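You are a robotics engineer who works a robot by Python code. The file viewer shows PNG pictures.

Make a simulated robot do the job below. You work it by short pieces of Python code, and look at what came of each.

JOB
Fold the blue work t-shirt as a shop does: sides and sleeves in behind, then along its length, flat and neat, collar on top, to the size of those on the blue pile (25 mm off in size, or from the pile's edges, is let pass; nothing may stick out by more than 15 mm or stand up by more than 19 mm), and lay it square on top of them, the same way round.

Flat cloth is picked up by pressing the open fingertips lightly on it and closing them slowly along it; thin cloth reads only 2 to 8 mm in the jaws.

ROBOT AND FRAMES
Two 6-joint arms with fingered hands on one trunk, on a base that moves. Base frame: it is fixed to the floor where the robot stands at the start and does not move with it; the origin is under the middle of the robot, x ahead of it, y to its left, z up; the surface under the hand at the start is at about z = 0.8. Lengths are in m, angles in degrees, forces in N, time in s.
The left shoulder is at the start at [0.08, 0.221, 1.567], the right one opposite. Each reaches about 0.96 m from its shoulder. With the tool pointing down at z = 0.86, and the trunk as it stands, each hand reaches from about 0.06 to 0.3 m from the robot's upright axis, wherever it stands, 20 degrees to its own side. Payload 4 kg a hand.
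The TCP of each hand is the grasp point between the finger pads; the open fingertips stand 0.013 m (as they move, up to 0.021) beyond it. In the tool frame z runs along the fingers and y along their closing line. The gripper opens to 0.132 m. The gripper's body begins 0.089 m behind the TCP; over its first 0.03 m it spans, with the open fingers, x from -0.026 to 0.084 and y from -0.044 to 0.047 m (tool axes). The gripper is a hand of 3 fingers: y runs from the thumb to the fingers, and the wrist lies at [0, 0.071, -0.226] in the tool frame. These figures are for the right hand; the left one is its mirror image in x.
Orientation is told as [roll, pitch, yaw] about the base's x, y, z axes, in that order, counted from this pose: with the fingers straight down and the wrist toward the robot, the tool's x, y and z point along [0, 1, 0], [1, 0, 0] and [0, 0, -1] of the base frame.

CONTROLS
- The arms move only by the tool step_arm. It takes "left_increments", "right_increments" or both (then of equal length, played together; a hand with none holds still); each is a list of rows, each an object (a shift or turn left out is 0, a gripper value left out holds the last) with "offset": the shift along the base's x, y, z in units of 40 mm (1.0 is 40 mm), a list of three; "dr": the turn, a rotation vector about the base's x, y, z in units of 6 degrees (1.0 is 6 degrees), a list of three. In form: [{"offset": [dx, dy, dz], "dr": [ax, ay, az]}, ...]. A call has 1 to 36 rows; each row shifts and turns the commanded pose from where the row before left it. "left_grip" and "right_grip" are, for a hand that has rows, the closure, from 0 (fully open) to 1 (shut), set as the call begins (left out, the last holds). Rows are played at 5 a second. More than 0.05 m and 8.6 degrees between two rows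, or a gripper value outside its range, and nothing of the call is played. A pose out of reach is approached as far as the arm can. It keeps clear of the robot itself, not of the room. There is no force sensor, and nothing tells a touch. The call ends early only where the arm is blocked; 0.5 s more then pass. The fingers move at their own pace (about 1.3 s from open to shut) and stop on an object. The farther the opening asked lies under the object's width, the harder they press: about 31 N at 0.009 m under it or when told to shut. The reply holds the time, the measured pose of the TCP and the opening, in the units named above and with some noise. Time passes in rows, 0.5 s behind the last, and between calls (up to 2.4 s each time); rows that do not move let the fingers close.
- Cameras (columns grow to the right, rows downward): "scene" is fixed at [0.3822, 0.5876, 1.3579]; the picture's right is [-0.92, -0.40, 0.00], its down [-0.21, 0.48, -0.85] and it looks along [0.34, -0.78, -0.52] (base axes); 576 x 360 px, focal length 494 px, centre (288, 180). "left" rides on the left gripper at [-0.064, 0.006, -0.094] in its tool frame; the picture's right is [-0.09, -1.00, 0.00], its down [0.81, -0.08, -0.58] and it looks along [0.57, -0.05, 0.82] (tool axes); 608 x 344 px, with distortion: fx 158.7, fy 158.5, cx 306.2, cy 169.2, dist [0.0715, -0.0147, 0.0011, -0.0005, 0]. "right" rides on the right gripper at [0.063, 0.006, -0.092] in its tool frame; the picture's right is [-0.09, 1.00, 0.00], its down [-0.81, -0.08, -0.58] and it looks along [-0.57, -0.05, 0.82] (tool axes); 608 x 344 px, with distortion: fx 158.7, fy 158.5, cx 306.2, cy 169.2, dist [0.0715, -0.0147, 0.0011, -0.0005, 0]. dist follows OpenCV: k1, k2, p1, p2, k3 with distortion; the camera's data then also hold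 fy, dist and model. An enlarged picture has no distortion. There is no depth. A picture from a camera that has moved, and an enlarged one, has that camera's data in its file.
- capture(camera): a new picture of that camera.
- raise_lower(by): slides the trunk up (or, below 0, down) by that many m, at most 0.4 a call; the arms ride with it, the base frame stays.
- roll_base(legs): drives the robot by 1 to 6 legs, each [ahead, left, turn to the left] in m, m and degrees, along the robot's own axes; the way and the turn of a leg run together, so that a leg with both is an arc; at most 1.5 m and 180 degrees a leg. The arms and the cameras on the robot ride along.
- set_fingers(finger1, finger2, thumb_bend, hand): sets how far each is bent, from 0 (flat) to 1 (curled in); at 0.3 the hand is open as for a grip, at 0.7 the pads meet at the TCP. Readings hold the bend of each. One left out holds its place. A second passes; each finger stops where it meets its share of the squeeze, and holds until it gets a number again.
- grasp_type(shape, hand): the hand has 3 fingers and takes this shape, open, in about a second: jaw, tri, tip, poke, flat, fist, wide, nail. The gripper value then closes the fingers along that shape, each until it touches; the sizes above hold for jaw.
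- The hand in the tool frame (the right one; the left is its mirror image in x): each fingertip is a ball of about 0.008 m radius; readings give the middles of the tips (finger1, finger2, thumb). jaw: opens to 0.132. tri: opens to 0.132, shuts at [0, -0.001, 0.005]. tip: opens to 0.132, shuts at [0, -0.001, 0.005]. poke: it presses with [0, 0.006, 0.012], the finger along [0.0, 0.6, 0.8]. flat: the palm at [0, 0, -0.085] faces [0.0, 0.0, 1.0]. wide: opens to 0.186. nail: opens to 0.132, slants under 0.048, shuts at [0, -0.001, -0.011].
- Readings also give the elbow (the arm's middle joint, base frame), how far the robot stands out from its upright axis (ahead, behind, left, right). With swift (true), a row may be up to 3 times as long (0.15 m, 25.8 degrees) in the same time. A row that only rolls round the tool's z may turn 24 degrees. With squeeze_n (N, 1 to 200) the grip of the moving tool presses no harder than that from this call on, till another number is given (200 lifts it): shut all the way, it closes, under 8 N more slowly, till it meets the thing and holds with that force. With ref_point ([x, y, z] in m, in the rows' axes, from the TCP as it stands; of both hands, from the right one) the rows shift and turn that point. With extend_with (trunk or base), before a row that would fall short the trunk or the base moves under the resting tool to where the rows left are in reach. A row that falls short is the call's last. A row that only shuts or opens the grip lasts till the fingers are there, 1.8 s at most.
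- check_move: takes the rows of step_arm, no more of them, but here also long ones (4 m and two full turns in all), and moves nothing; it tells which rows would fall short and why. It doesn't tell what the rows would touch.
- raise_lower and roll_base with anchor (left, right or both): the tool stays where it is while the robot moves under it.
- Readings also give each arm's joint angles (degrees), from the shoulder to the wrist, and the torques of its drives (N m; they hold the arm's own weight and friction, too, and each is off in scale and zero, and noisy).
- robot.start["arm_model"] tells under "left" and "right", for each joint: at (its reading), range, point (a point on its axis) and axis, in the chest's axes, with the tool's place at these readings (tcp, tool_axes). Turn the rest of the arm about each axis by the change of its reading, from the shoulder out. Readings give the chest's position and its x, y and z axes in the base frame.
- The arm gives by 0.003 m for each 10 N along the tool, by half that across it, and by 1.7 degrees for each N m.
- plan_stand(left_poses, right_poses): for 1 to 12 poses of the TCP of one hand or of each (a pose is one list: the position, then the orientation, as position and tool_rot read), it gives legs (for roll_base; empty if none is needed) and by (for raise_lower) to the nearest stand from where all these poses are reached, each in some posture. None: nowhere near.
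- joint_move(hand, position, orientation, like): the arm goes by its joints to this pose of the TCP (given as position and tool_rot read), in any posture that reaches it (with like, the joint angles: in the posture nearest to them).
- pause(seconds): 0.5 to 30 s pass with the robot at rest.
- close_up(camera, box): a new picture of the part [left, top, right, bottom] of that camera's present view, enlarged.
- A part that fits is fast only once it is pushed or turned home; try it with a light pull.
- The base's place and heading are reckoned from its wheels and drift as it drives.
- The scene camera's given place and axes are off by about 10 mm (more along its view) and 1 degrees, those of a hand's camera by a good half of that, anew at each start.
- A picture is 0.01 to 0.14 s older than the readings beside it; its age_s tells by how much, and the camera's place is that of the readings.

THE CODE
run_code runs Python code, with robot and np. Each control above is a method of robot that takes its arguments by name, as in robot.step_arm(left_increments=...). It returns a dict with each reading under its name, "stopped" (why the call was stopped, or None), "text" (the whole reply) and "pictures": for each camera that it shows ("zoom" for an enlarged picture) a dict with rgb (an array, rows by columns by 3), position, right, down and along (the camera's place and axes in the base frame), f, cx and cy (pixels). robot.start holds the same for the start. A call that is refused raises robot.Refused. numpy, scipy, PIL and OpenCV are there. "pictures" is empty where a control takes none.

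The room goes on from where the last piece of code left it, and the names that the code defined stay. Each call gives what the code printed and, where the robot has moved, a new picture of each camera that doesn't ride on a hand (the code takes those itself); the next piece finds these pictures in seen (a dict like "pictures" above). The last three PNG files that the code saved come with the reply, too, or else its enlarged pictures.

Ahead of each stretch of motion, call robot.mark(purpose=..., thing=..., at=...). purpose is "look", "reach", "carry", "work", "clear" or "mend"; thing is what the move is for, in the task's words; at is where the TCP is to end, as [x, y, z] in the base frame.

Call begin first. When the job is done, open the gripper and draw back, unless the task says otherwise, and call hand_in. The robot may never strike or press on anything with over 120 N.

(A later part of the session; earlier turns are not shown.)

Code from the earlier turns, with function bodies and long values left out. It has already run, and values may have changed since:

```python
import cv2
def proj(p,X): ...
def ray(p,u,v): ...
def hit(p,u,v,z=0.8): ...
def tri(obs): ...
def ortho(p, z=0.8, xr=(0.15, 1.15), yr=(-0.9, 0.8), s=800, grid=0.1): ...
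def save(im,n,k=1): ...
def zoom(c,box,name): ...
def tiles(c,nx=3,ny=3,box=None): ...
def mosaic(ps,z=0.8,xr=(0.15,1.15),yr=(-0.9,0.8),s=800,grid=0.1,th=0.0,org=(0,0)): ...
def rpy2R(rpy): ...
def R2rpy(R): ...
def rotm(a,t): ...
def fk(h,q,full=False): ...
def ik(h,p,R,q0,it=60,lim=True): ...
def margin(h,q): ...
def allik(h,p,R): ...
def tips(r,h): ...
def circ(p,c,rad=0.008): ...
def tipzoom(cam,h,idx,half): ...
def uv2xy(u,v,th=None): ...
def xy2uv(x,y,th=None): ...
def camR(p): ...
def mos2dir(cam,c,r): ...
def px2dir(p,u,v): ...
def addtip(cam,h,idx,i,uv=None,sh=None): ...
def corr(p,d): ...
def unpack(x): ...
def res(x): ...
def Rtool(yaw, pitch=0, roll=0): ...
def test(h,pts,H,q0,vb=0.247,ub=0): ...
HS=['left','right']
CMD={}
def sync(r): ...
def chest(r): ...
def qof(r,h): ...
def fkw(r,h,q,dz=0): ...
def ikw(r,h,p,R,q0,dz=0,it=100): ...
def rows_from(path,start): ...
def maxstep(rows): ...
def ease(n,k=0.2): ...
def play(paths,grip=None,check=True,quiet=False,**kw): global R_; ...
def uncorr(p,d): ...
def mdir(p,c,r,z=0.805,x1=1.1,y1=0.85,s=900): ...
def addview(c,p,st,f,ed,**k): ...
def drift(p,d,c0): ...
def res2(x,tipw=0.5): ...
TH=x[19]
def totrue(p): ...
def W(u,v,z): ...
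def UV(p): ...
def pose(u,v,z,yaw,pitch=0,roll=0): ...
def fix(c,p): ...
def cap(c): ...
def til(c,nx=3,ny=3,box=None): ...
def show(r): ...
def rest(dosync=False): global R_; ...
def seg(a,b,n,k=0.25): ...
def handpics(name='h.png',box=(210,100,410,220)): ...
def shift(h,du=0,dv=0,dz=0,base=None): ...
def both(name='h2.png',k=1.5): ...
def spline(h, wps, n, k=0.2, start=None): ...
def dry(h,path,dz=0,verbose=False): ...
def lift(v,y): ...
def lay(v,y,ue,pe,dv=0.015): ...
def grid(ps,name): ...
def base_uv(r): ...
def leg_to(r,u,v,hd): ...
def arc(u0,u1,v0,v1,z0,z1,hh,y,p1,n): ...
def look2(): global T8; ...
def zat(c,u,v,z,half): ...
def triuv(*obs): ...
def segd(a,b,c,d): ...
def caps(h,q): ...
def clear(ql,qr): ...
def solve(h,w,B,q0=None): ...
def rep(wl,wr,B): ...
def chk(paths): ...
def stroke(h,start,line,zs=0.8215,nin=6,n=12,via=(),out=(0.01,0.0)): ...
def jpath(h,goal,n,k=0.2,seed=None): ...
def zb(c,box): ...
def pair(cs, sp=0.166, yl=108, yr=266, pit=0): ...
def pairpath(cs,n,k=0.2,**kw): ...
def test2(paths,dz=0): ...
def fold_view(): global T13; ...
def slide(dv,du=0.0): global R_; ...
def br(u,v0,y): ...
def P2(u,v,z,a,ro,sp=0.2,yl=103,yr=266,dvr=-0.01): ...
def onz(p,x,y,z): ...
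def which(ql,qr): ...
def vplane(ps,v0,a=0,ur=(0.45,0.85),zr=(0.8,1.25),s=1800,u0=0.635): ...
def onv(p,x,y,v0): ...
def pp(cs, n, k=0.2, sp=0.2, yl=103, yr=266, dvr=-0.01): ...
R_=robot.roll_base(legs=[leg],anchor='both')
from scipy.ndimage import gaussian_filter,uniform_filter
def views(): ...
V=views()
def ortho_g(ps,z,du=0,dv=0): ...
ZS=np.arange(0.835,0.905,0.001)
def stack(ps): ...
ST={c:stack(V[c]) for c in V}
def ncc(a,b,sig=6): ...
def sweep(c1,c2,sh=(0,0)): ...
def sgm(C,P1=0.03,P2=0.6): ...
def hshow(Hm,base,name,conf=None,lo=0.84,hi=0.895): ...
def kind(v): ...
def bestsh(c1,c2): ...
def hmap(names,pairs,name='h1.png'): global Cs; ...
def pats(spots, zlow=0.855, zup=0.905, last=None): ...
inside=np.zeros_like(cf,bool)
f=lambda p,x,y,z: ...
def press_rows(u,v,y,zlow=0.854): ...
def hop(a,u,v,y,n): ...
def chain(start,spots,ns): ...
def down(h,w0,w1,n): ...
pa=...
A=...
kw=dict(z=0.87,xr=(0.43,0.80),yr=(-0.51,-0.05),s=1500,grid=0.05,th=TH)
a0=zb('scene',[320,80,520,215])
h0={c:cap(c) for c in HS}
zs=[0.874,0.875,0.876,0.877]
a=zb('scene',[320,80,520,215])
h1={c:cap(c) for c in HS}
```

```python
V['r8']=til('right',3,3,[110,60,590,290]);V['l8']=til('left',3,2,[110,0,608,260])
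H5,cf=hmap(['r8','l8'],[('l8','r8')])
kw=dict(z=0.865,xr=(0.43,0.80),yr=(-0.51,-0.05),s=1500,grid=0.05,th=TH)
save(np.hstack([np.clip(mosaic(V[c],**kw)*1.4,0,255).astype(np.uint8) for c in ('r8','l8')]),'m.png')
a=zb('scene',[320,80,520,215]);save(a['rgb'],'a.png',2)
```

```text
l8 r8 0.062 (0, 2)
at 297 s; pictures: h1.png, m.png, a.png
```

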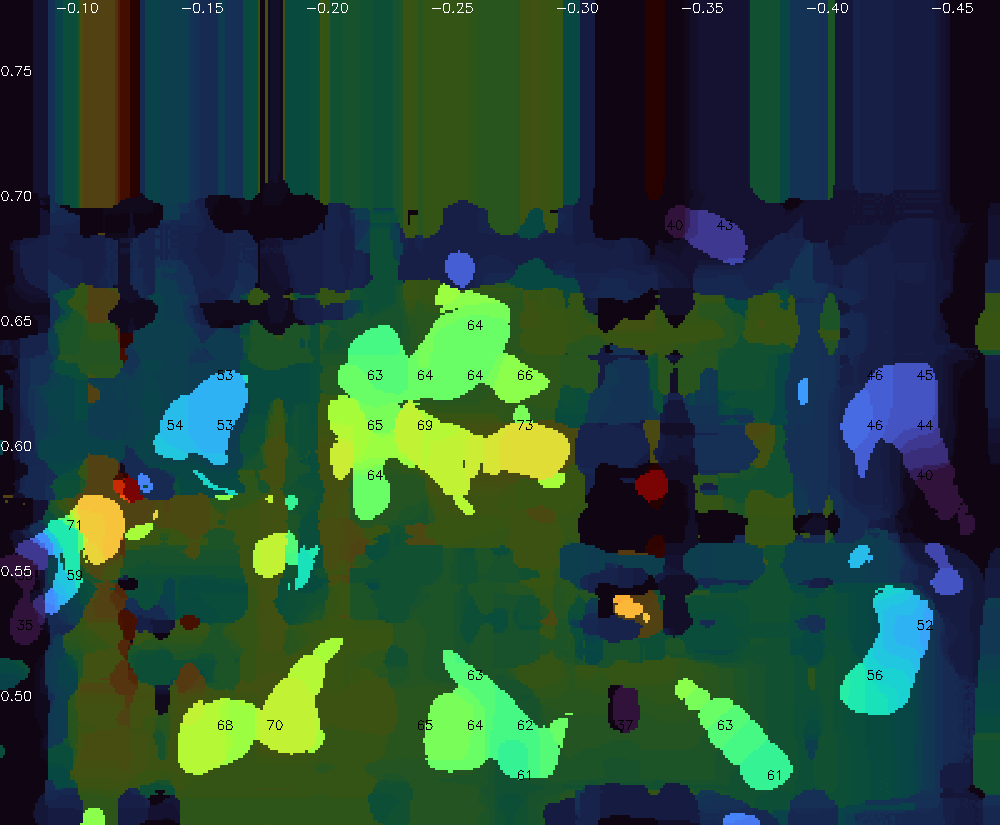

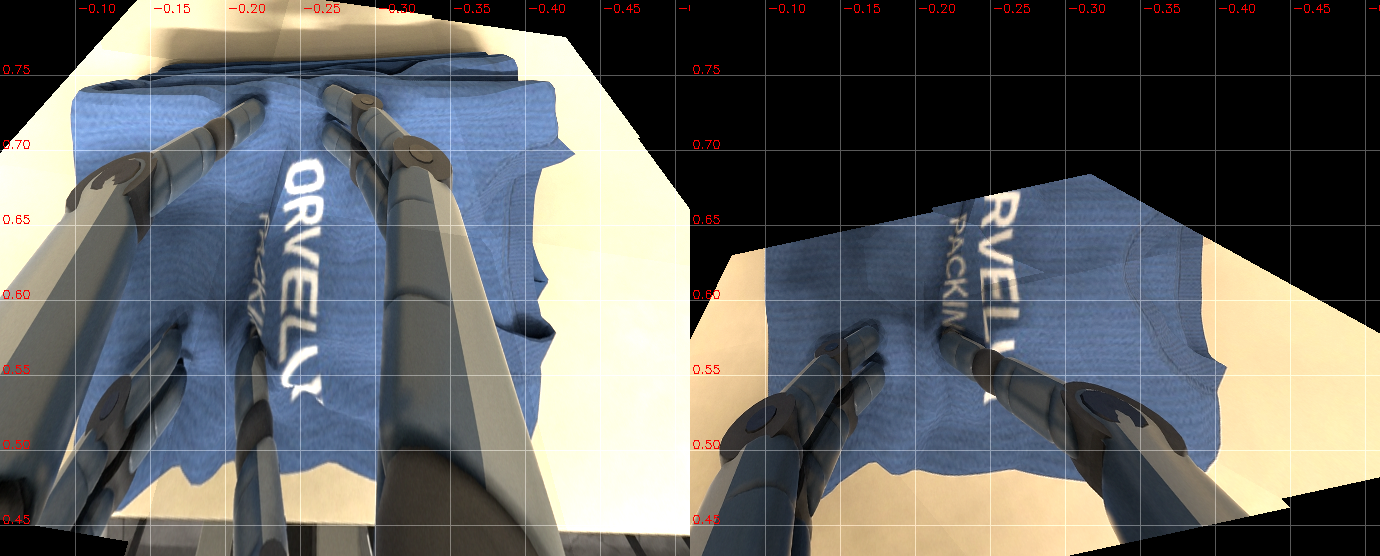

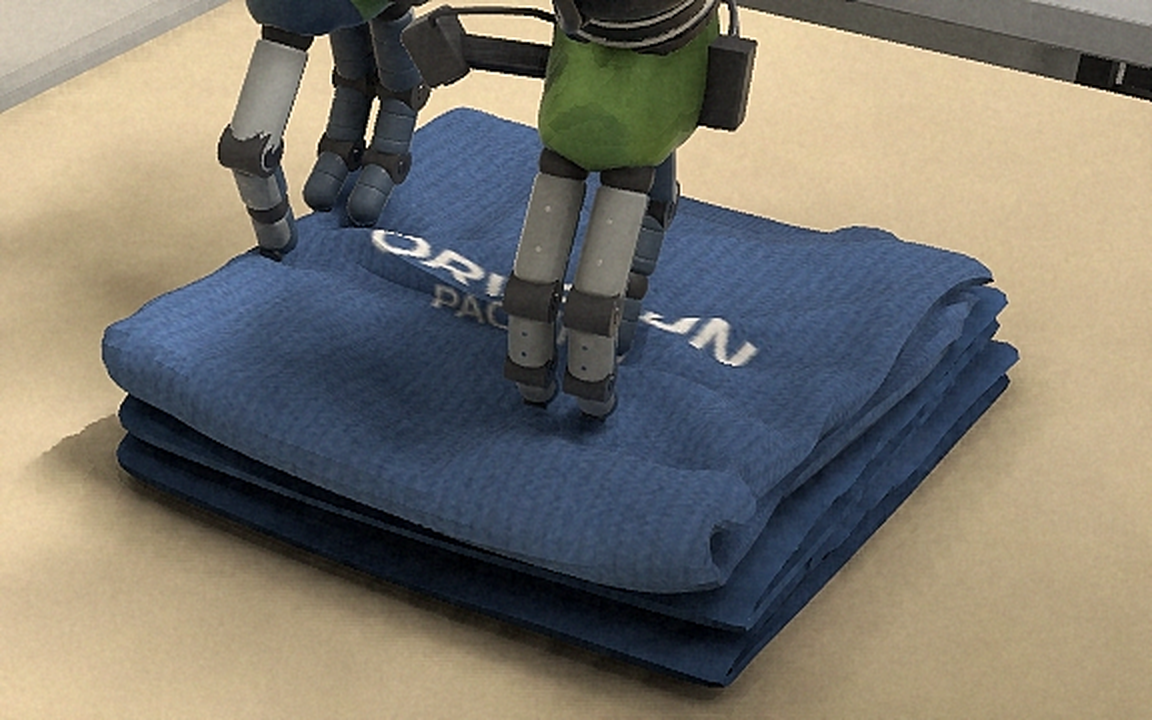

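```python
zs=[0.876,0.876,0.876,0.878,0.886,0.90]
pl=[pose(0.57,-0.199,z,98) for z in zs]+spline('left',[(0.57,-0.199,0.90,98,0,0),(0.585,-0.17,0.96,97,0,0),(0.62,-0.13,1.03,96,0,0)],8,k=0.2)
pr=[pose(0.727,-0.252,z,268) for z in zs]+spline('right',[(0.727,-0.252,0.90,268,0,0),(0.715,-0.28,0.96,268,0,0),(0.69,-0.33,1.03,268,0,0)],8,k=0.2)
pa={'left':pl,'right':pr};test2(pa)
robot.mark(purpose='mend',thing='blue work t-shirt',at=[float(x) for x in pr[-1][0]])
play(pa,grip=0.56)
a=zb('scene',[320,80,520,215]);save(a['rgb'],'a.png',2)
V['r9']=til('right',3,3,[120,20,420,220]);V['l9']=til('left',3,3,[260,0,580,210])
H6,cf=hmap(['r9','l9'],[('l9','r9')])
def outl(cs,z=0.857):
    kw=dict(z=z,xr=(0.43,0.80),yr=(-0.51,-0.05),s=1500,grid=0.05,th=TH)
    ims=[np.clip(mosaic(V[c],**kw)*1.4,0,255).astype(np.uint8) for c in cs]
    pile=np.array([(0.466,-0.115),(0.60,-0.102),(0.735,-0.101),(0.755,-0.42),(0.694,-0.459),(0.55,-0.469),(0.49,-0.435),(0.474,-0.42)])
    for im in ims:
        pts=np.c_[(-0.05-pile[:,1])*1500,(0.80-pile[:,0])*1500].astype(np.int32);cv2.polylines(im,[pts],True,(255,0,0),1)
    save(np.hstack(ims),'m.png')
outl(['r9','l9'])
```

```text
left min [-44.  18.  47.  38. -84. 100.] max [-34.  23.  75.  43. -56. 109.] end [-34.  22.  75.  38. -84. 109.] step 5.1 (np.float64(0.0242), np.float64(0.35))
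right min [  18.    6.   58.   40. -103.   84.] max [ 28.  16.  97.  42. -74.  95.] end [  28.    6.   97.   41. -103.   95.] step 5.8 (np.float64(0.0242), np.float64(0.0))
clear 0.042
t 300.0 stopped None base [0.0545, -0.2099, 4.5] chest [0.0592, -0.2116, 1.5853]
left uvz [0.6197, -0.1286, 1.0303] cmd [0.62, -0.13, 1.03] rot [0.1, -0.2, 79.2] w 0.0577 bend [0.52, 0.52, 0.53] q [-34.7, 20.9, 0.0, 76.9, 37.5, -83.9, 109.8] tq [0.8, 23.08, -0.32, 6.29, 0.59, 0.12, -0.25]
right uvz [0.6898, -0.3287, 1.0303] cmd [0.69, -0.33, 1.03] rot [0.0, 0.1, -109.1] w 0.0576 bend [0.53, 0.53, 0.52] q [28.0, 5.4, 0.0, 97.9, 41.2, -102.8, 95.3] tq [-0.87, 5.51, -1.94, 4.59, 0.62, 0.08, 0.12]
l9 r9 0.359 (-1, 3)
at 300 s; pictures: scene, a.png, h1.png, m.png
```

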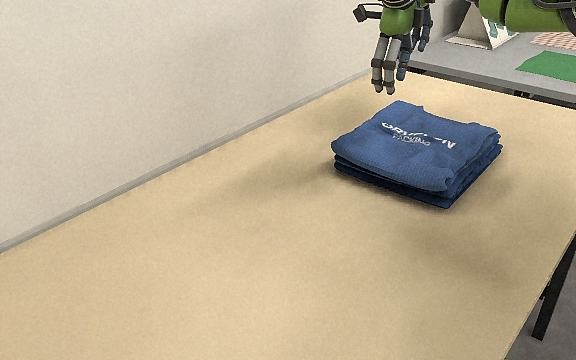

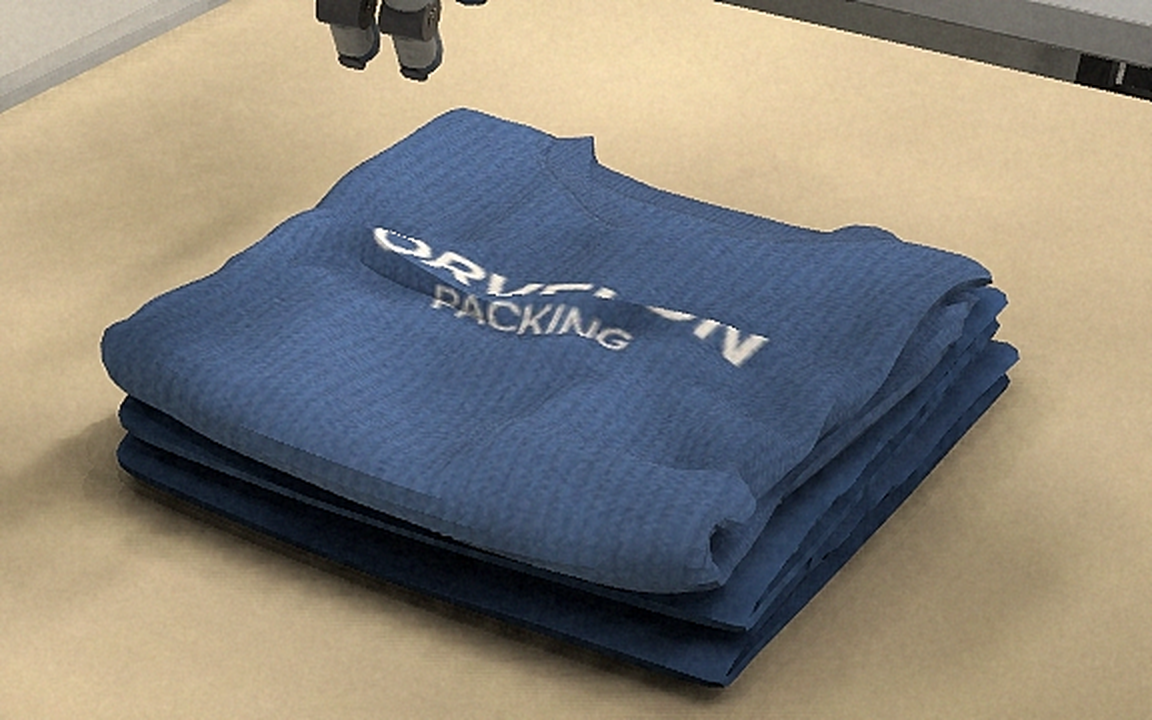

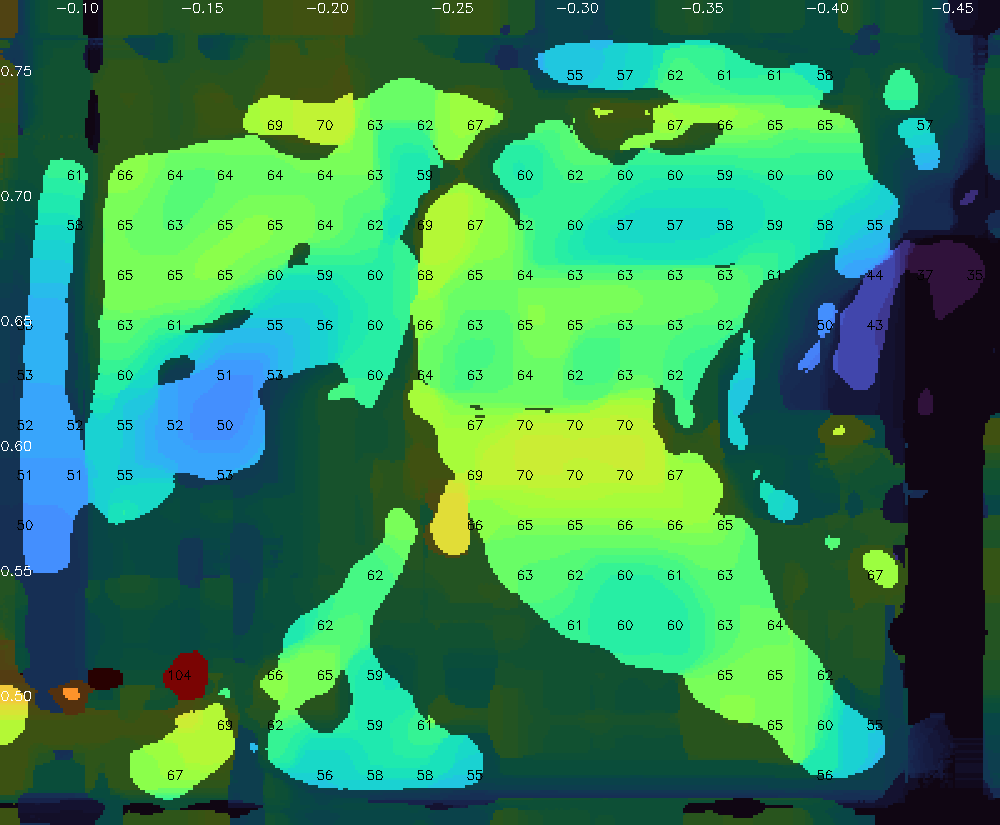

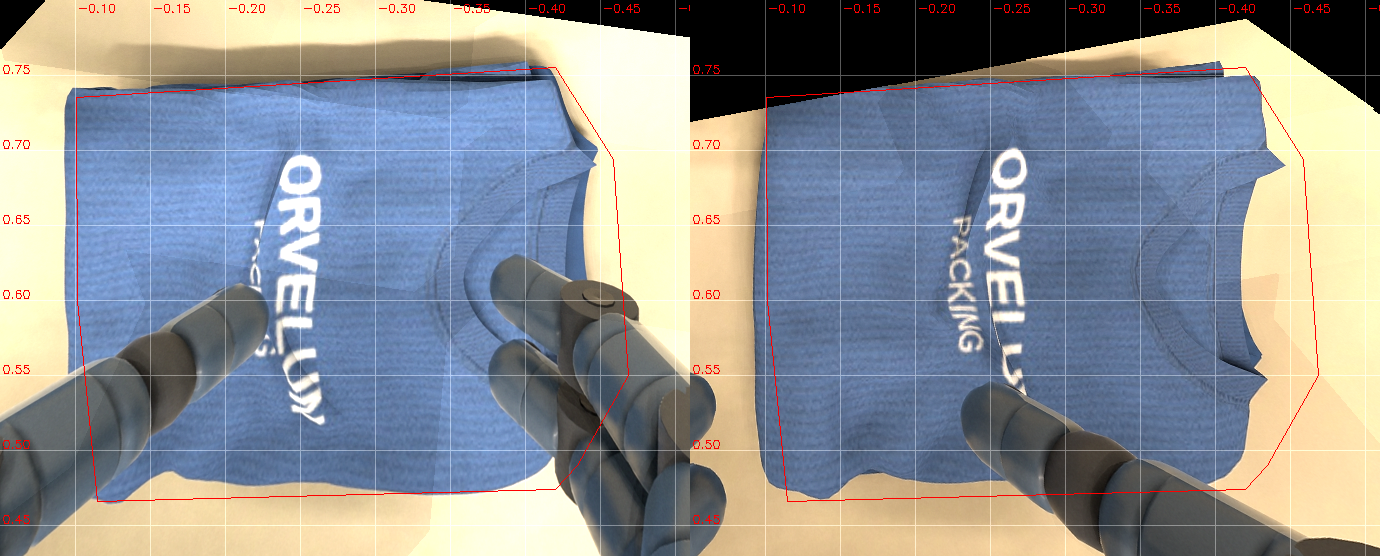

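```python
def hmap2(names,pairs,name='h1.png',redo=True):
    if redo:
        for c in names: ST[c]=stack(V[c])
    Cs=[]
    for c1,c2 in pairs:
        b=V[c1][0]['position']-V[c2][0]['position'];b=np.array(xy2uv(b[0],b[1]));b/=np.linalg.norm(b);best=None
        for t in (-3,-2,-1,0,1,2,3):   # only across the baseline
            sh=(int(round(-b[1]*t)),int(round(b[0]*t)))
            C=sweep(c1,c2,sh);s=float((C.max(0)>0.6).mean())
            if best is None or s>best[0]: best=(s,sh,C)
        print(c1,c2,round(best[0],3),best[1]);Cs.append(best[2])
    C=sum(np.clip(c,0,1)**2 for c in Cs)
    T=sgm(C,P1=0.02);k=T.argmin(0);Hm=ZS[k];conf=np.take_along_axis(C,k[None],0)[0];hshow(Hm,None,name,conf)
    ok=inside&(conf>0.35);print('cover',round(ok.sum()/inside.sum(),2),'pcts',np.percentile(Hm[ok],[5,50,95,99,99.8]));return Hm,conf
H6,cf=hmap2(['r9','l9'],[('l9','r9')],redo=False)
A=[zb('scene',[370,105,470,165]),zb('left',[340,60,460,170]),zb('right',[230,80,330,200]),zb('scene',[450,105,510,145])]
for q in A: q['rgb']=np.clip(q['rgb']*1.5,0,255).astype(np.uint8)
grid(A,'g.png')
```

```text
l9 r9 0.358 (0, 0)
cover 0.51 pcts [0.858 0.867 0.873 0.874 0.875]
at 300 s; pictures: h1.png, g.png
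```

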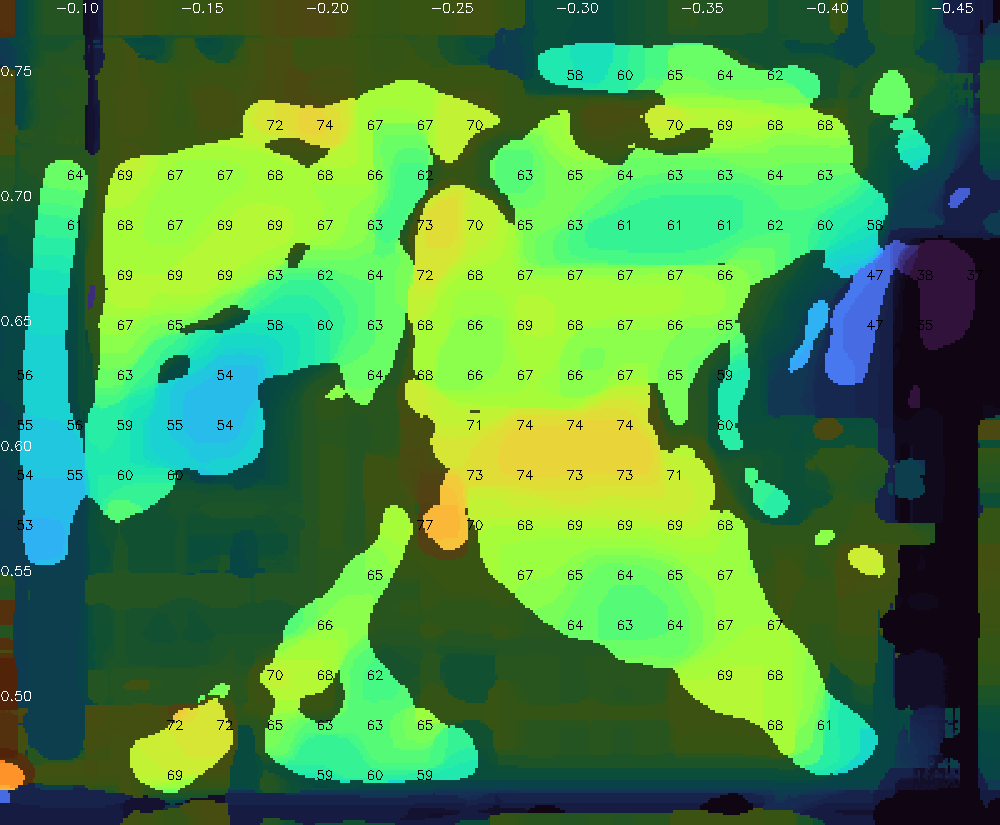

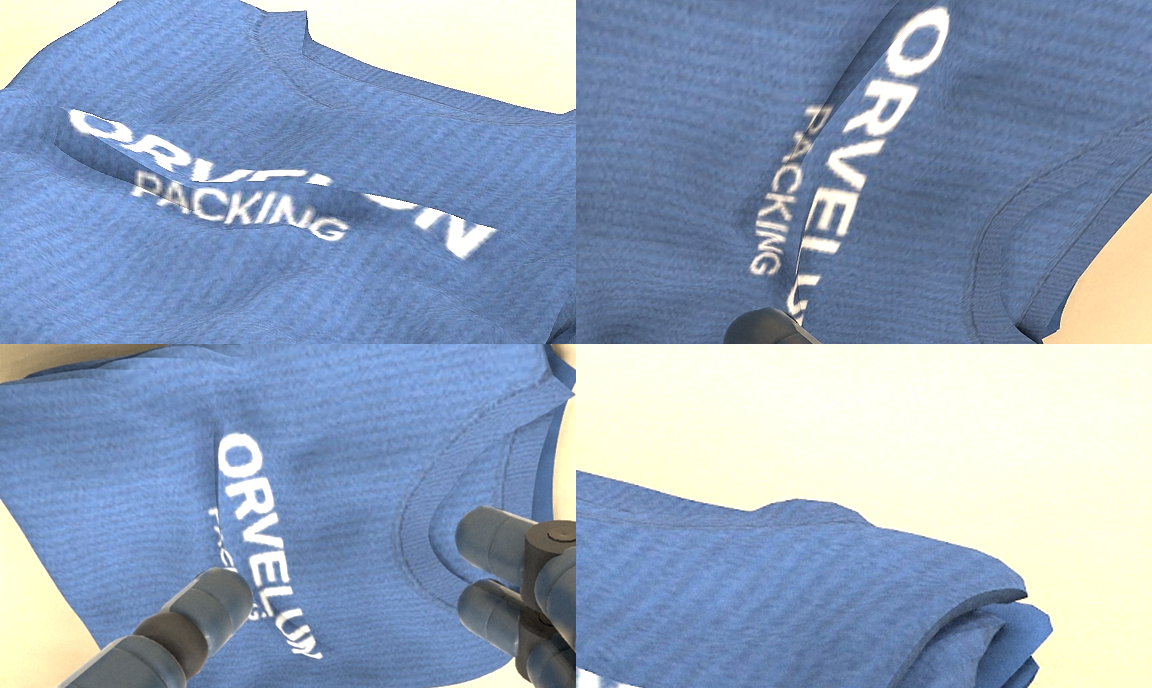

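```python
pr=spline('right',[(0.69,-0.33,1.03,268,0,0),(0.655,-0.318,0.985,315,0,0),(0.623,-0.308,0.915,356,0,0)],14,k=0.2)
pa={'left':[CMD['left']]*14,'right':pr};test2(pa)
robot.mark(purpose='mend',thing='blue work t-shirt',at=[float(x) for x in W(0.623,-0.32,0.876)])
play({'right':pr},grip=0.25)
print(np.round([UV(t) for t in tips(R_,'right')],4))
ps=both('h2.png',2)
```

```text
left min [-34.  22.  75.  38. -84. 109.] max [-34.  22.  75.  38. -84. 109.] end [-34.  22.  75.  38. -84. 109.] step 0.0 (np.float64(0.0), np.float64(0.0))
right UNREACHED [ 0.666 -0.322  1.002] [  25.    8.   90.   37. -115.   68.] 0.014484300583806408
right min [  25.    6.   90.   37. -115.   68.] max [  28.    8.   97.   41. -103.   94.] end [  25.    8.   90.   37. -115.   68.] step 7.6 (np.float64(0.0141), np.float64(8.77))
clear 0.1
CHECK: right hand would fall short: row 5, 6, 7, 8, 9, 10, 11, 12, 13, 14 (row 5: joint 5 at its end (1 is at the shoulder); short by 0.005 m and 5.0 degrees; no clear posture reaches the last pose from here; it does with the base 0.0 m ahead and -0.3 to the left; it does with the tool turned by [6.0, -14.0, 0.0] degrees about the base axes; with extend_with the robot looks for a place from which the rows are in reach)
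right fingertips at the last pose, as now bent (base frame): [[0.54, -0.483, 0.91], [0.532, -0.506, 0.91], [0.467, -0.468, 0.911]]
Traceback (most recent call last):
  File "code143", line 4, in <module>
    play({'right':pr},grip=0.25)
    ~~~~^^^^^^^^^^^^^^^^^^^^^^^^
  File "code13", line 11, in play
    if check!='warn': raise RuntimeError('check failed')
                      ^^^^^^^^^^^^^^^^^^^^^^^^^^^^^^^^^^
RuntimeError: check failed
at 300 s; pictures: scene
```

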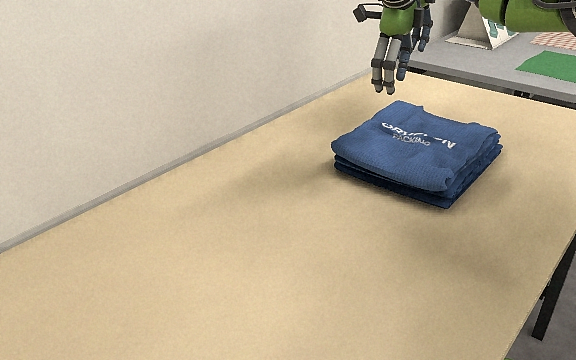

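```python
B=(0.115,-0.178,21.5,1.585)
for y in (185,195,205):
    for w in ((0.622,-0.31,0.915),(0.622,-0.322,0.876),(0.672,-0.19,0.865)):
        rep((0.62,-0.13,1.03,96,0,0),w+(y,0,0),B)
```

```text
(0.115, -0.178, 21.5, 1.585) L [-34.  22.  76.  38. -84. 109.] 0.0 R [ 14. -14.  99.  -3. -45. 172.] 0.065 clr 0.067 elb [0.22 0.12] [ 0.03 -0.21]
(0.115, -0.178, 21.5, 1.585) L [-34.  22.  76.  38. -84. 109.] 0.0 R [ 16. -12.  91.  -0. -38. 172.] 0.046 clr 0.084 elb [0.22 0.12] [ 0.03 -0.21]
(0.115, -0.178, 21.5, 1.585) L [-34.  22.  76.  38. -84. 109.] 0.0 R [ -5.   3.  75. -20. -42. 172.] 0.218 clr -0.054 elb [0.22 0.12] [ 0.13 -0.22]
(0.115, -0.178, 21.5, 1.585) L [-34.  22.  76.  38. -84. 109.] 0.0 R [ 16. -14.  98.   9. -46. 166.] 0.0 clr 0.077 elb [0.22 0.12] [ 0.03 -0.21]
(0.115, -0.178, 21.5, 1.585) L [-34.  22.  76.  38. -84. 109.] 0.0 R [ 19. -12.  91.  12. -40. 161.] 0.0 clr 0.092 elb [0.22 0.12] [ 0.03 -0.21]
(0.115, -0.178, 21.5, 1.585) L [-34.  22.  76.  38. -84. 109.] 0.0 R [ -2.   1.  76.  -9. -38. 172.] 0.121 clr -0.035 elb [0.22 0.12] [ 0.12 -0.22]
(0.115, -0.178, 21.5, 1.585) L [-34.  22.  76.  38. -84. 109.] 0.0 R [ 19. -13.  98.  19. -49. 150.] 0.0 clr 0.087 elb [0.22 0.12] [ 0.03 -0.21]
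(0.115, -0.178, 21.5, 1.585) L [-34.  22.  76.  38. -84. 109.] 0.0 R [ 21. -12.  90.  23. -43. 144.] 0.0 clr 0.102 elb [0.22 0.12] [ 0.04 -0.21]
(0.115, -0.178, 21.5, 1.585) L [-34.  22.  76.  38. -84. 109.] 0.0 R [ -0.   0.  76.   4. -37. 172.] 0.014 clr -0.024 elb [0.22 0.12] [ 0.12 -0.22]
at 300 s; pictures: none, as the robot has not moved
```

```python
print(R_['right_fingertips'])
pr=spline('right',[(0.69,-0.33,1.03,268,0,0),(0.65,-0.316,0.975,228,0,0),(0.623,-0.308,0.905,198,0,0)],12,k=0.2)
pa={'left':[CMD['left']]*12,'right':pr};test2(pa)
robot.mark(purpose='mend',thing='blue work t-shirt',at=[float(x) for x in W(0.623,-0.32,0.874)])
play({'right':pr},grip=0.25)
print(R_['right_fingertips']);print(np.round([UV(t) for t in tips(R_,'right')],4))
ps=both('h2.png',2)
```

```text
[[0.0127, 0.0355, 0.0052], [-0.0121, 0.0371, 0.0057], [0.0002, -0.0386, 0.0038]]
left min [-34.  22.  75.  38. -84. 109.] max [-34.  22.  75.  38. -84. 109.] end [-34.  22.  75.  38. -84. 109.] step 0.0 (np.float64(0.0), np.float64(0.0))
right min [  17.  -13.   96.   12. -101.   96.] max [ 28.   5. 103.  41. -44. 161.] end [ 17. -13.  96.  12. -44. 161.] step 8.5 (np.float64(0.0172), np.float64(8.24))
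clear 0.078
t 302.9 stopped None base [0.0545, -0.2099, 4.5] chest [0.0584, -0.2112, 1.5853]
left uvz [0.6196, -0.1288, 1.0306] cmd [0.62, -0.13, 1.03] rot [0.1, -0.2, 79.2] w 0.0577 bend [0.52, 0.52, 0.53] q [-34.7, 21.0, 0.0, 76.7, 37.4, -83.9, 109.9] tq [0.03, 22.22, 0.25, 6.36, 0.65, 0.21, -0.2]
right uvz [0.6228, -0.3063, 0.905] cmd [0.623, -0.308, 0.905] rot [0.2, -0.2, -179.0] w 0.0972 bend [0.4, 0.4, 0.41] q [16.3, -13.7, 0.0, 96.5, 11.4, -44.1, 161.9] tq [-1.47, 0.69, -1.98, 4.67, 0.12, 0.87, 0.1]
[[0.0121, 0.0576, 0.0056], [-0.0119, 0.0571, 0.0052], [-0.0008, -0.0581, 0.0036]]
[[ 0.572 -0.336  0.9  ]
 [ 0.565 -0.313  0.9  ]
 [ 0.678 -0.287  0.901]]
at 303 s; pictures: scene, h2.png
```

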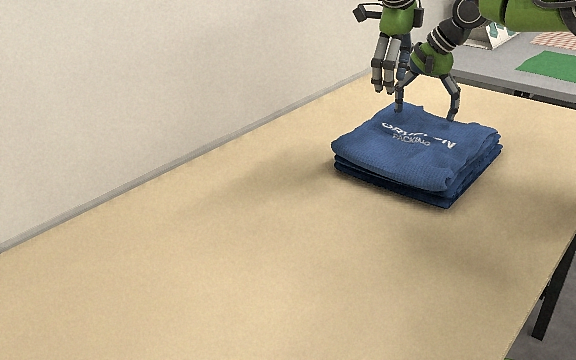

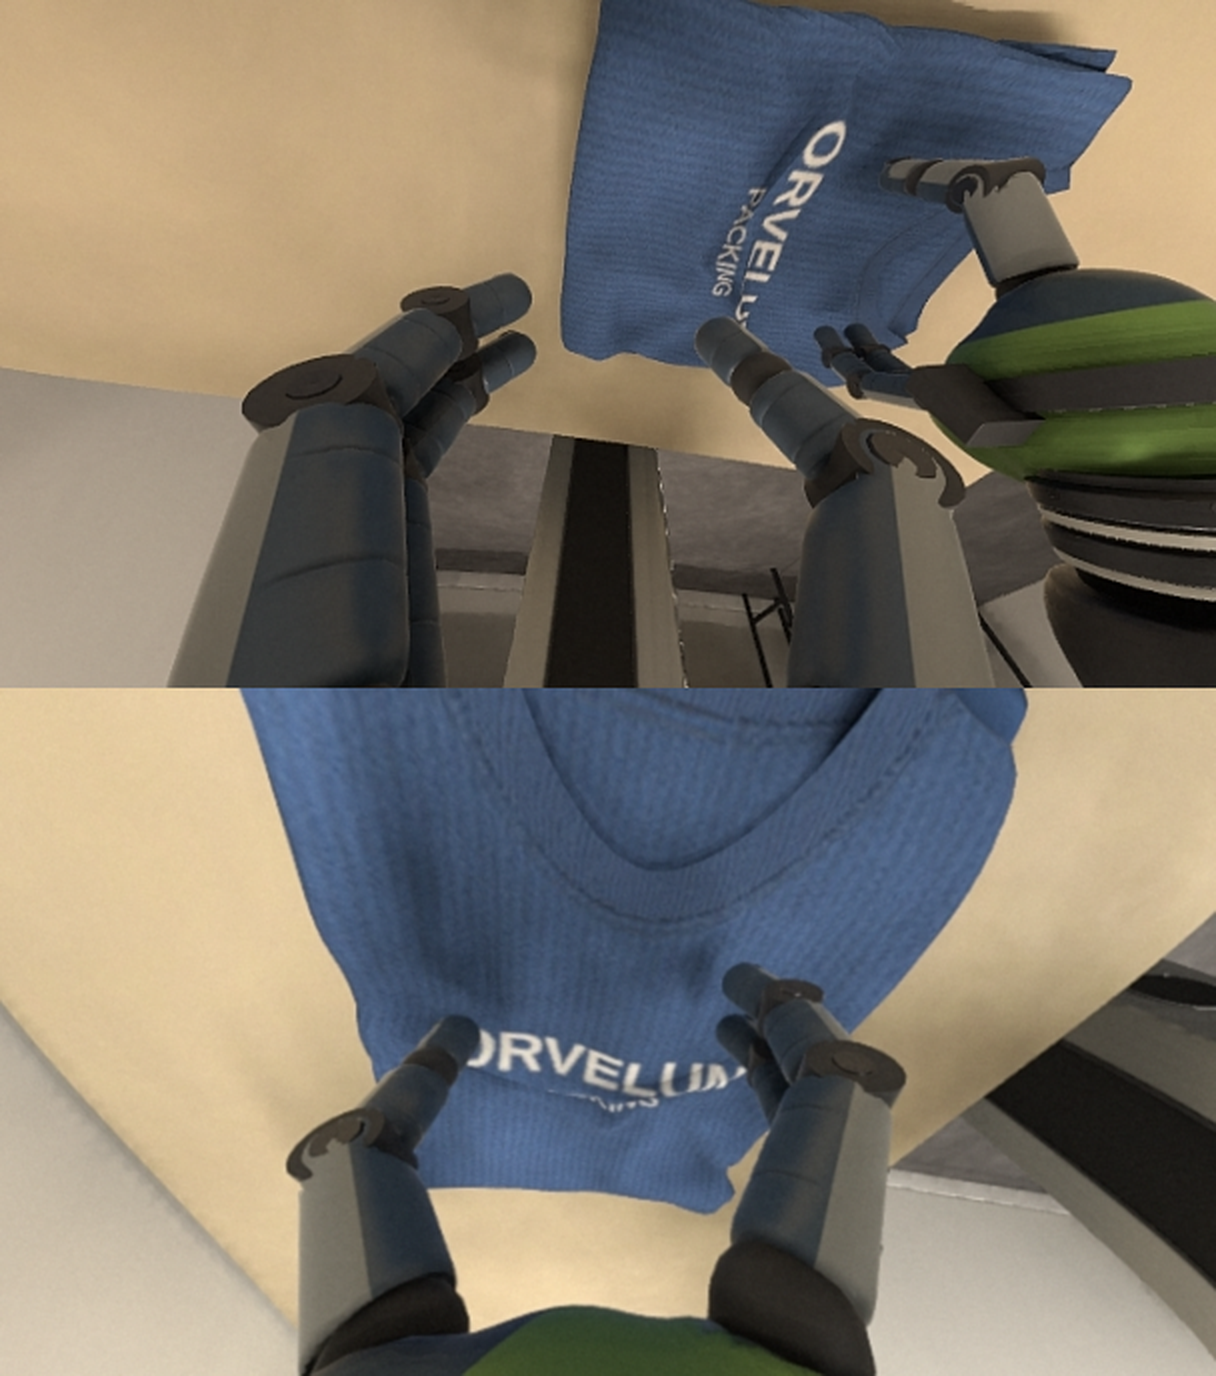

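```python
pr=[pose(0.623,v,z,198) for v,z in ((-0.308,0.893),(-0.308,0.880),(-0.308,0.872),(-0.310,0.870),(-0.314,0.870),(-0.318,0.870),(-0.320,0.870))]
play({'right':pr})
ps=both('h2.png',2)
a=zb('scene',[320,80,520,215]);save(a['rgb'],'a.png',2)
```

```text
t 304.7 stopped None base [0.0545, -0.2099, 4.5] chest [0.0584, -0.2112, 1.5853]
left uvz [0.6196, -0.1288, 1.0305] cmd [0.62, -0.13, 1.03] rot [0.1, -0.2, 79.2] w 0.0577 bend [0.52, 0.52, 0.53] q [-34.7, 21.0, 0.0, 76.7, 37.4, -83.9, 109.9] tq [0.16, 22.77, -0.26, 6.71, 0.6, 0.2, -0.21]
right uvz [0.6232, -0.3179, 0.8703] cmd [0.623, -0.32, 0.87] rot [0.2, -0.2, -179.0] w 0.0972 bend [0.4, 0.4, 0.41] q [18.6, -12.2, 0.0, 89.3, 15.1, -39.0, 156.4] tq [-0.82, 1.49, -1.82, 4.27, 0.27, 0.63, 0.02]
at 305 s; pictures: scene, h2.png, a.png
```

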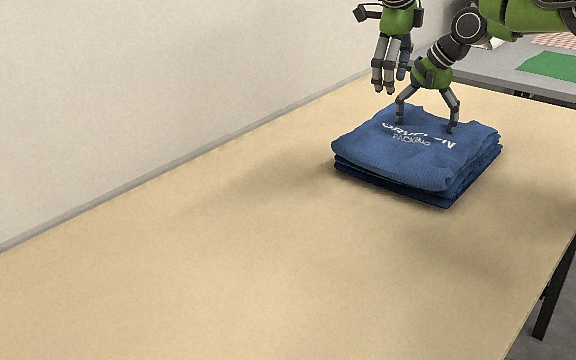

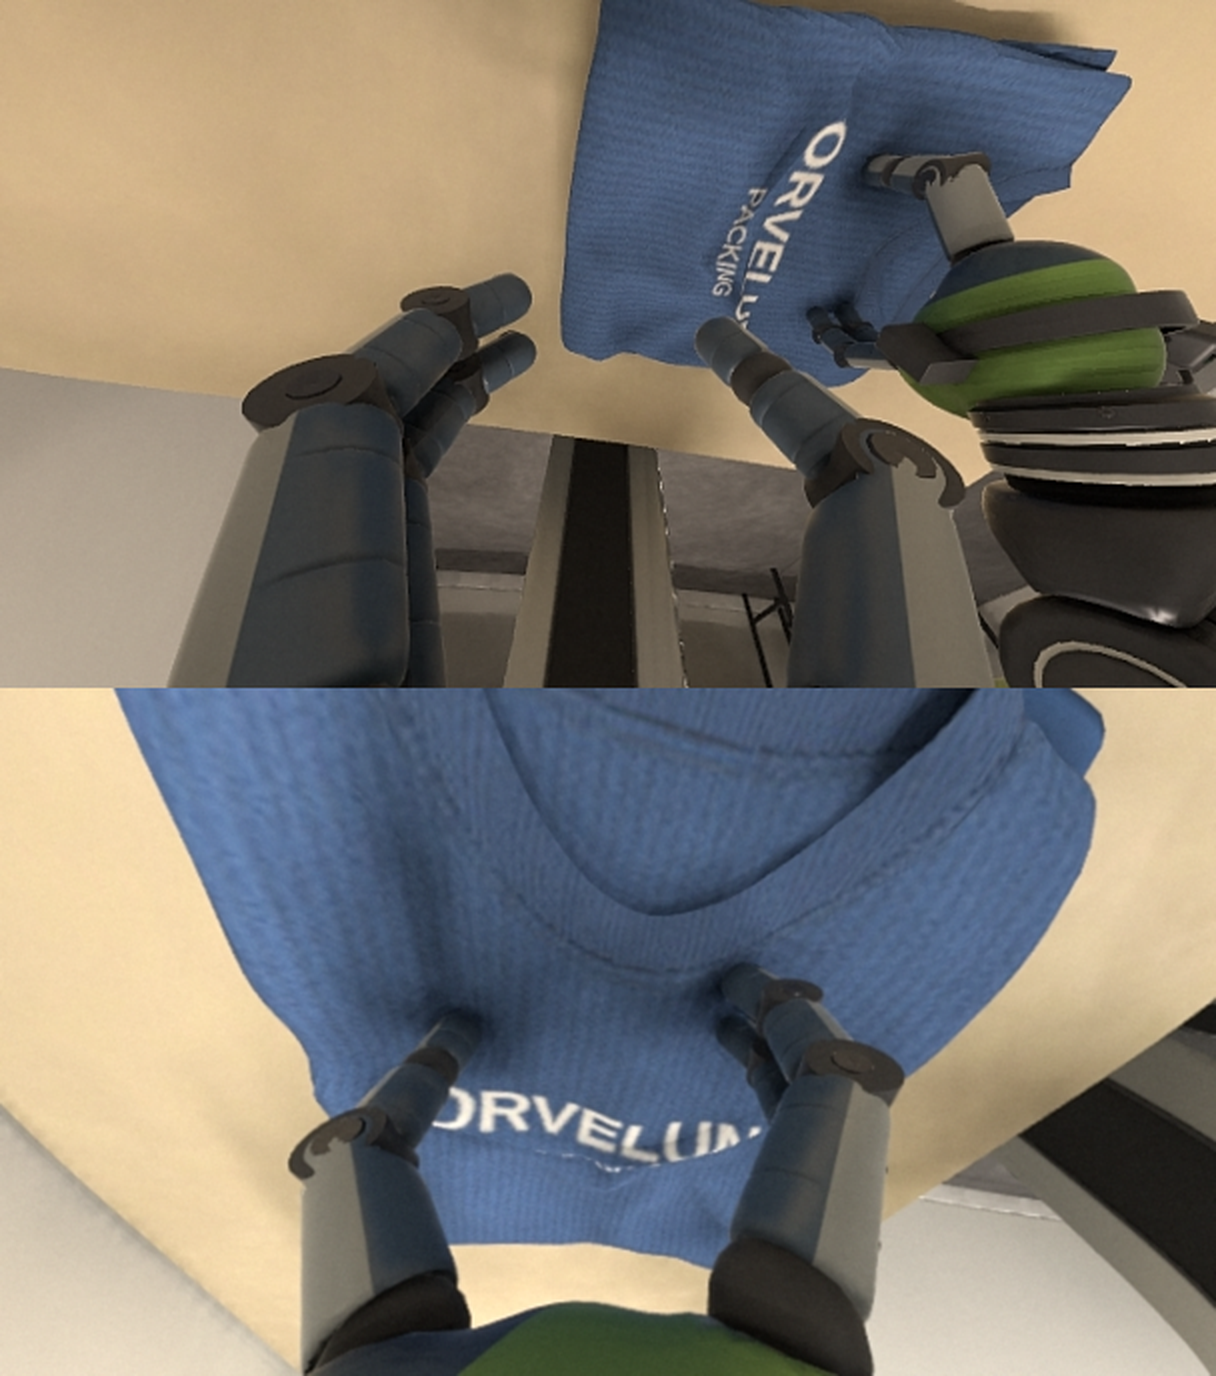

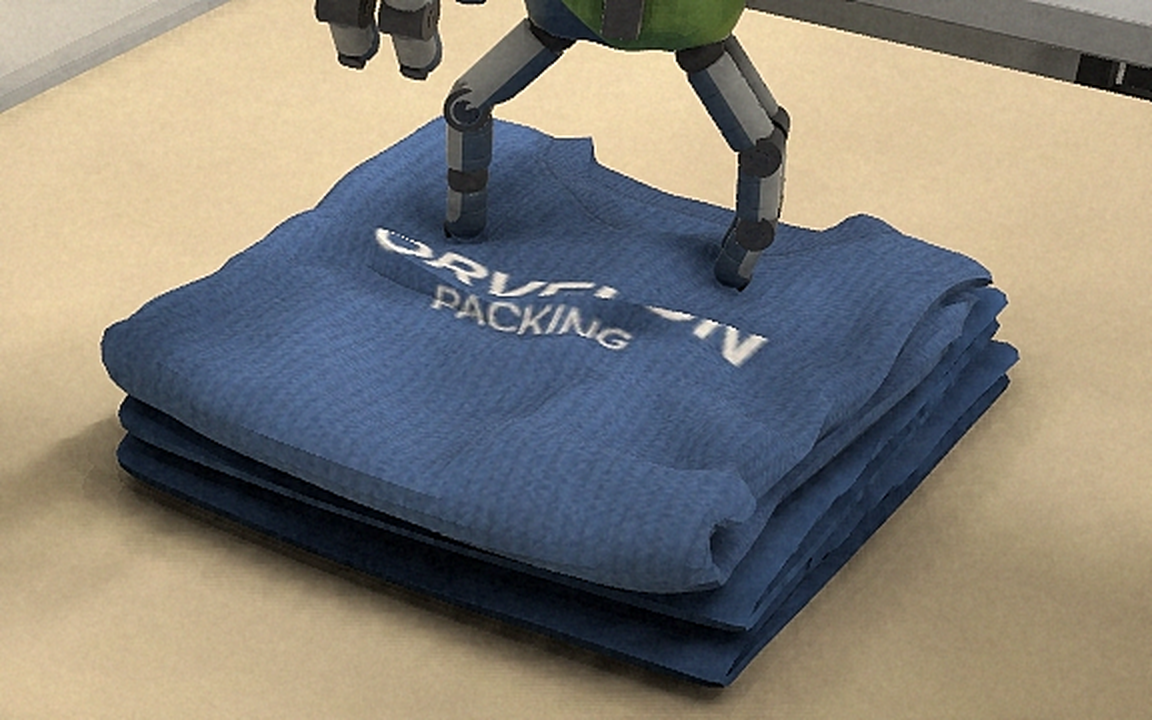

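```python
def flow(v0,v1,z=0.866):
    kw=dict(z=z,xr=(0.46,0.77),yr=(-0.46,-0.08),s=2000,grid=0,th=TH)
    g=[cv2.cvtColor(mosaic(v,**kw),cv2.COLOR_RGB2GRAY).astype(np.float32) for v in (v0,v1)]
    g=[gaussian_filter(np.log(x+8),1)-gaussian_filter(np.log(x+8),8) for x in g]
    for u in (0.72,0.68,0.64,0.60,0.56,0.51):
        row=[]
        for v in (-0.12,-0.17,-0.22,-0.265,-0.30,-0.34,-0.39):
            i=int((0.77-u)*2000);j=int((-0.08-v)*2000);t=g[0][i-28:i+28,j-28:j+28];s=g[1][i-48:i+48,j-68:j+68]
            r=cv2.matchTemplate(s,t,cv2.TM_CCOEFF_NORMED);k=np.unravel_index(r.argmax(),r.shape)
            row.append(f'{-(k[0]-20)/2:5.1f},{-(k[1]-40)/2:5.1f}' if r.max()>0.55 else '     -     ')
        print(u,' | '.join(row))
V['l10']=til('left',3,3,[260,0,580,210]);flow(V['l9'],V['l10'])
```

```text
0.72   0.0, -0.5 |   0.0, -0.5 |   0.0, -0.5 |   0.0, -0.5 |   0.0,  0.0 |   0.5, -0.5 |   0.5, -0.5
0.68   0.0, -0.5 |   0.0, -0.5 |   0.0, -0.5 |  -0.5, -0.5 |      -      |      -      |      -     
0.64   0.0, -0.5 |   0.0, -0.5 |   0.0, -0.5 |  -0.5, -2.0 |  -0.5, -3.0 |   0.0, -0.5 |      -     
0.6   0.0, -0.5 |   0.0, -0.5 |   0.0, -0.5 |  -0.5, -2.0 |  -1.0, -2.5 |      -      |      -     
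0.56   0.0, -0.5 |   0.0, -0.5 |   0.0, -0.5 |   0.0, -0.5 |      -      |      -      |      -     
0.51   0.0, -0.5 |   0.0, -0.5 |   0.0, -0.5 |   0.0, -0.5 |   0.0, -0.5 |   0.0, -0.5 |      -
at 305 s; pictures: 1159_zoom.png, 1160_zoom.png, 1161_zoom.png
```

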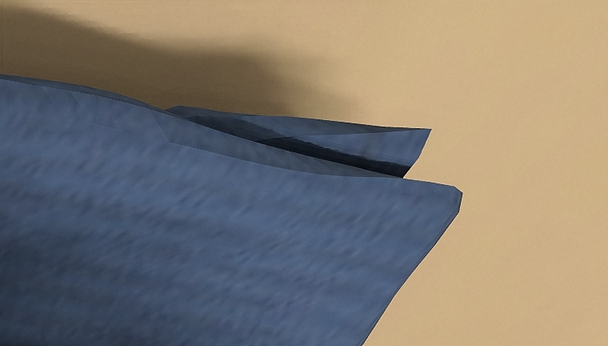

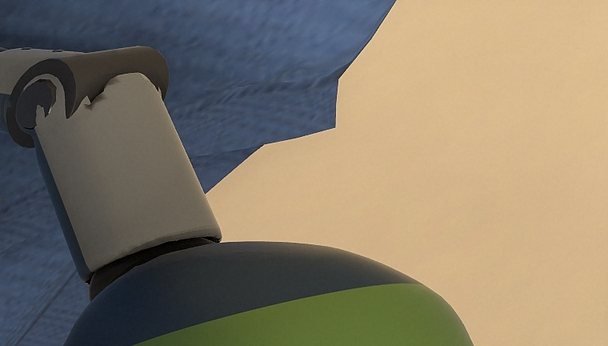

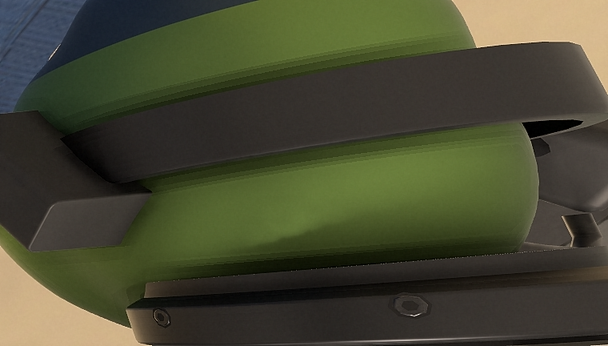

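```python
pr=[pose(0.623,v,z,198) for v,z in ((-0.320,0.866),(-0.321,0.864),(-0.324,0.864),(-0.327,0.864),(-0.329,0.864))]
play({'right':pr})
V['l10']=til('left',3,3,[260,0,580,210]);flow(V['l9'],V['l10'])
ps=both('h2.png',2)
a=zb('scene',[320,80,520,215]);save(a['rgb'],'a.png',2)
```

```text
t 306.4 stopped None base [0.0545, -0.2099, 4.5] chest [0.0584, -0.211, 1.5853]
left uvz [0.6196, -0.1286, 1.0306] cmd [0.62, -0.13, 1.03] rot [0.1, -0.2, 79.2] w 0.0577 bend [0.52, 0.52, 0.53] q [-34.7, 21.0, 0.0, 76.7, 37.4, -83.9, 109.9] tq [0.15, 22.51, 0.14, 6.55, 0.6, 0.21, -0.21]
right uvz [0.6228, -0.3271, 0.8642] cmd [0.623, -0.329, 0.864] rot [0.2, -0.2, -179.0] w 0.0978 bend [0.4, 0.4, 0.41] q [20.5, -12.0, 0.0, 88.0, 17.1, -38.5, 153.2] tq [-0.79, 1.32, -1.82, 3.85, -0.05, 0.61, -0.04]
0.72   0.0, -0.5 |   0.0, -0.5 |  -1.0, -1.0 |  -1.5, -1.5 |  -0.5, -1.0 |   1.0, -1.5 |   2.0, -1.5
0.68   0.0, -0.5 |   0.0, -0.5 |  -1.0,  0.0 |  -2.0, -3.5 |      -      |      -      |      -     
0.64   0.0, -0.5 |   0.0, -0.5 |   0.0,  0.0 |  -1.5, -7.0 |      -      |   0.0, -4.0 |      -     
0.6   0.0, -0.5 |   0.0, -0.5 |   0.5, -1.0 |  -1.0, -7.5 |      -      |      -      |   0.0, -0.5
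0.56   0.0, -0.5 |   0.0, -0.5 |   0.0, -0.5 |      -      |      -      |      -      |      -     
0.51   0.0, -0.5 |   0.5, -0.5 |   0.5,  0.0 |  -0.5,  0.0 |  -0.5,  0.0 |   0.0,  0.0 |      -
at 306 s; pictures: scene, h2.png, a.png
```

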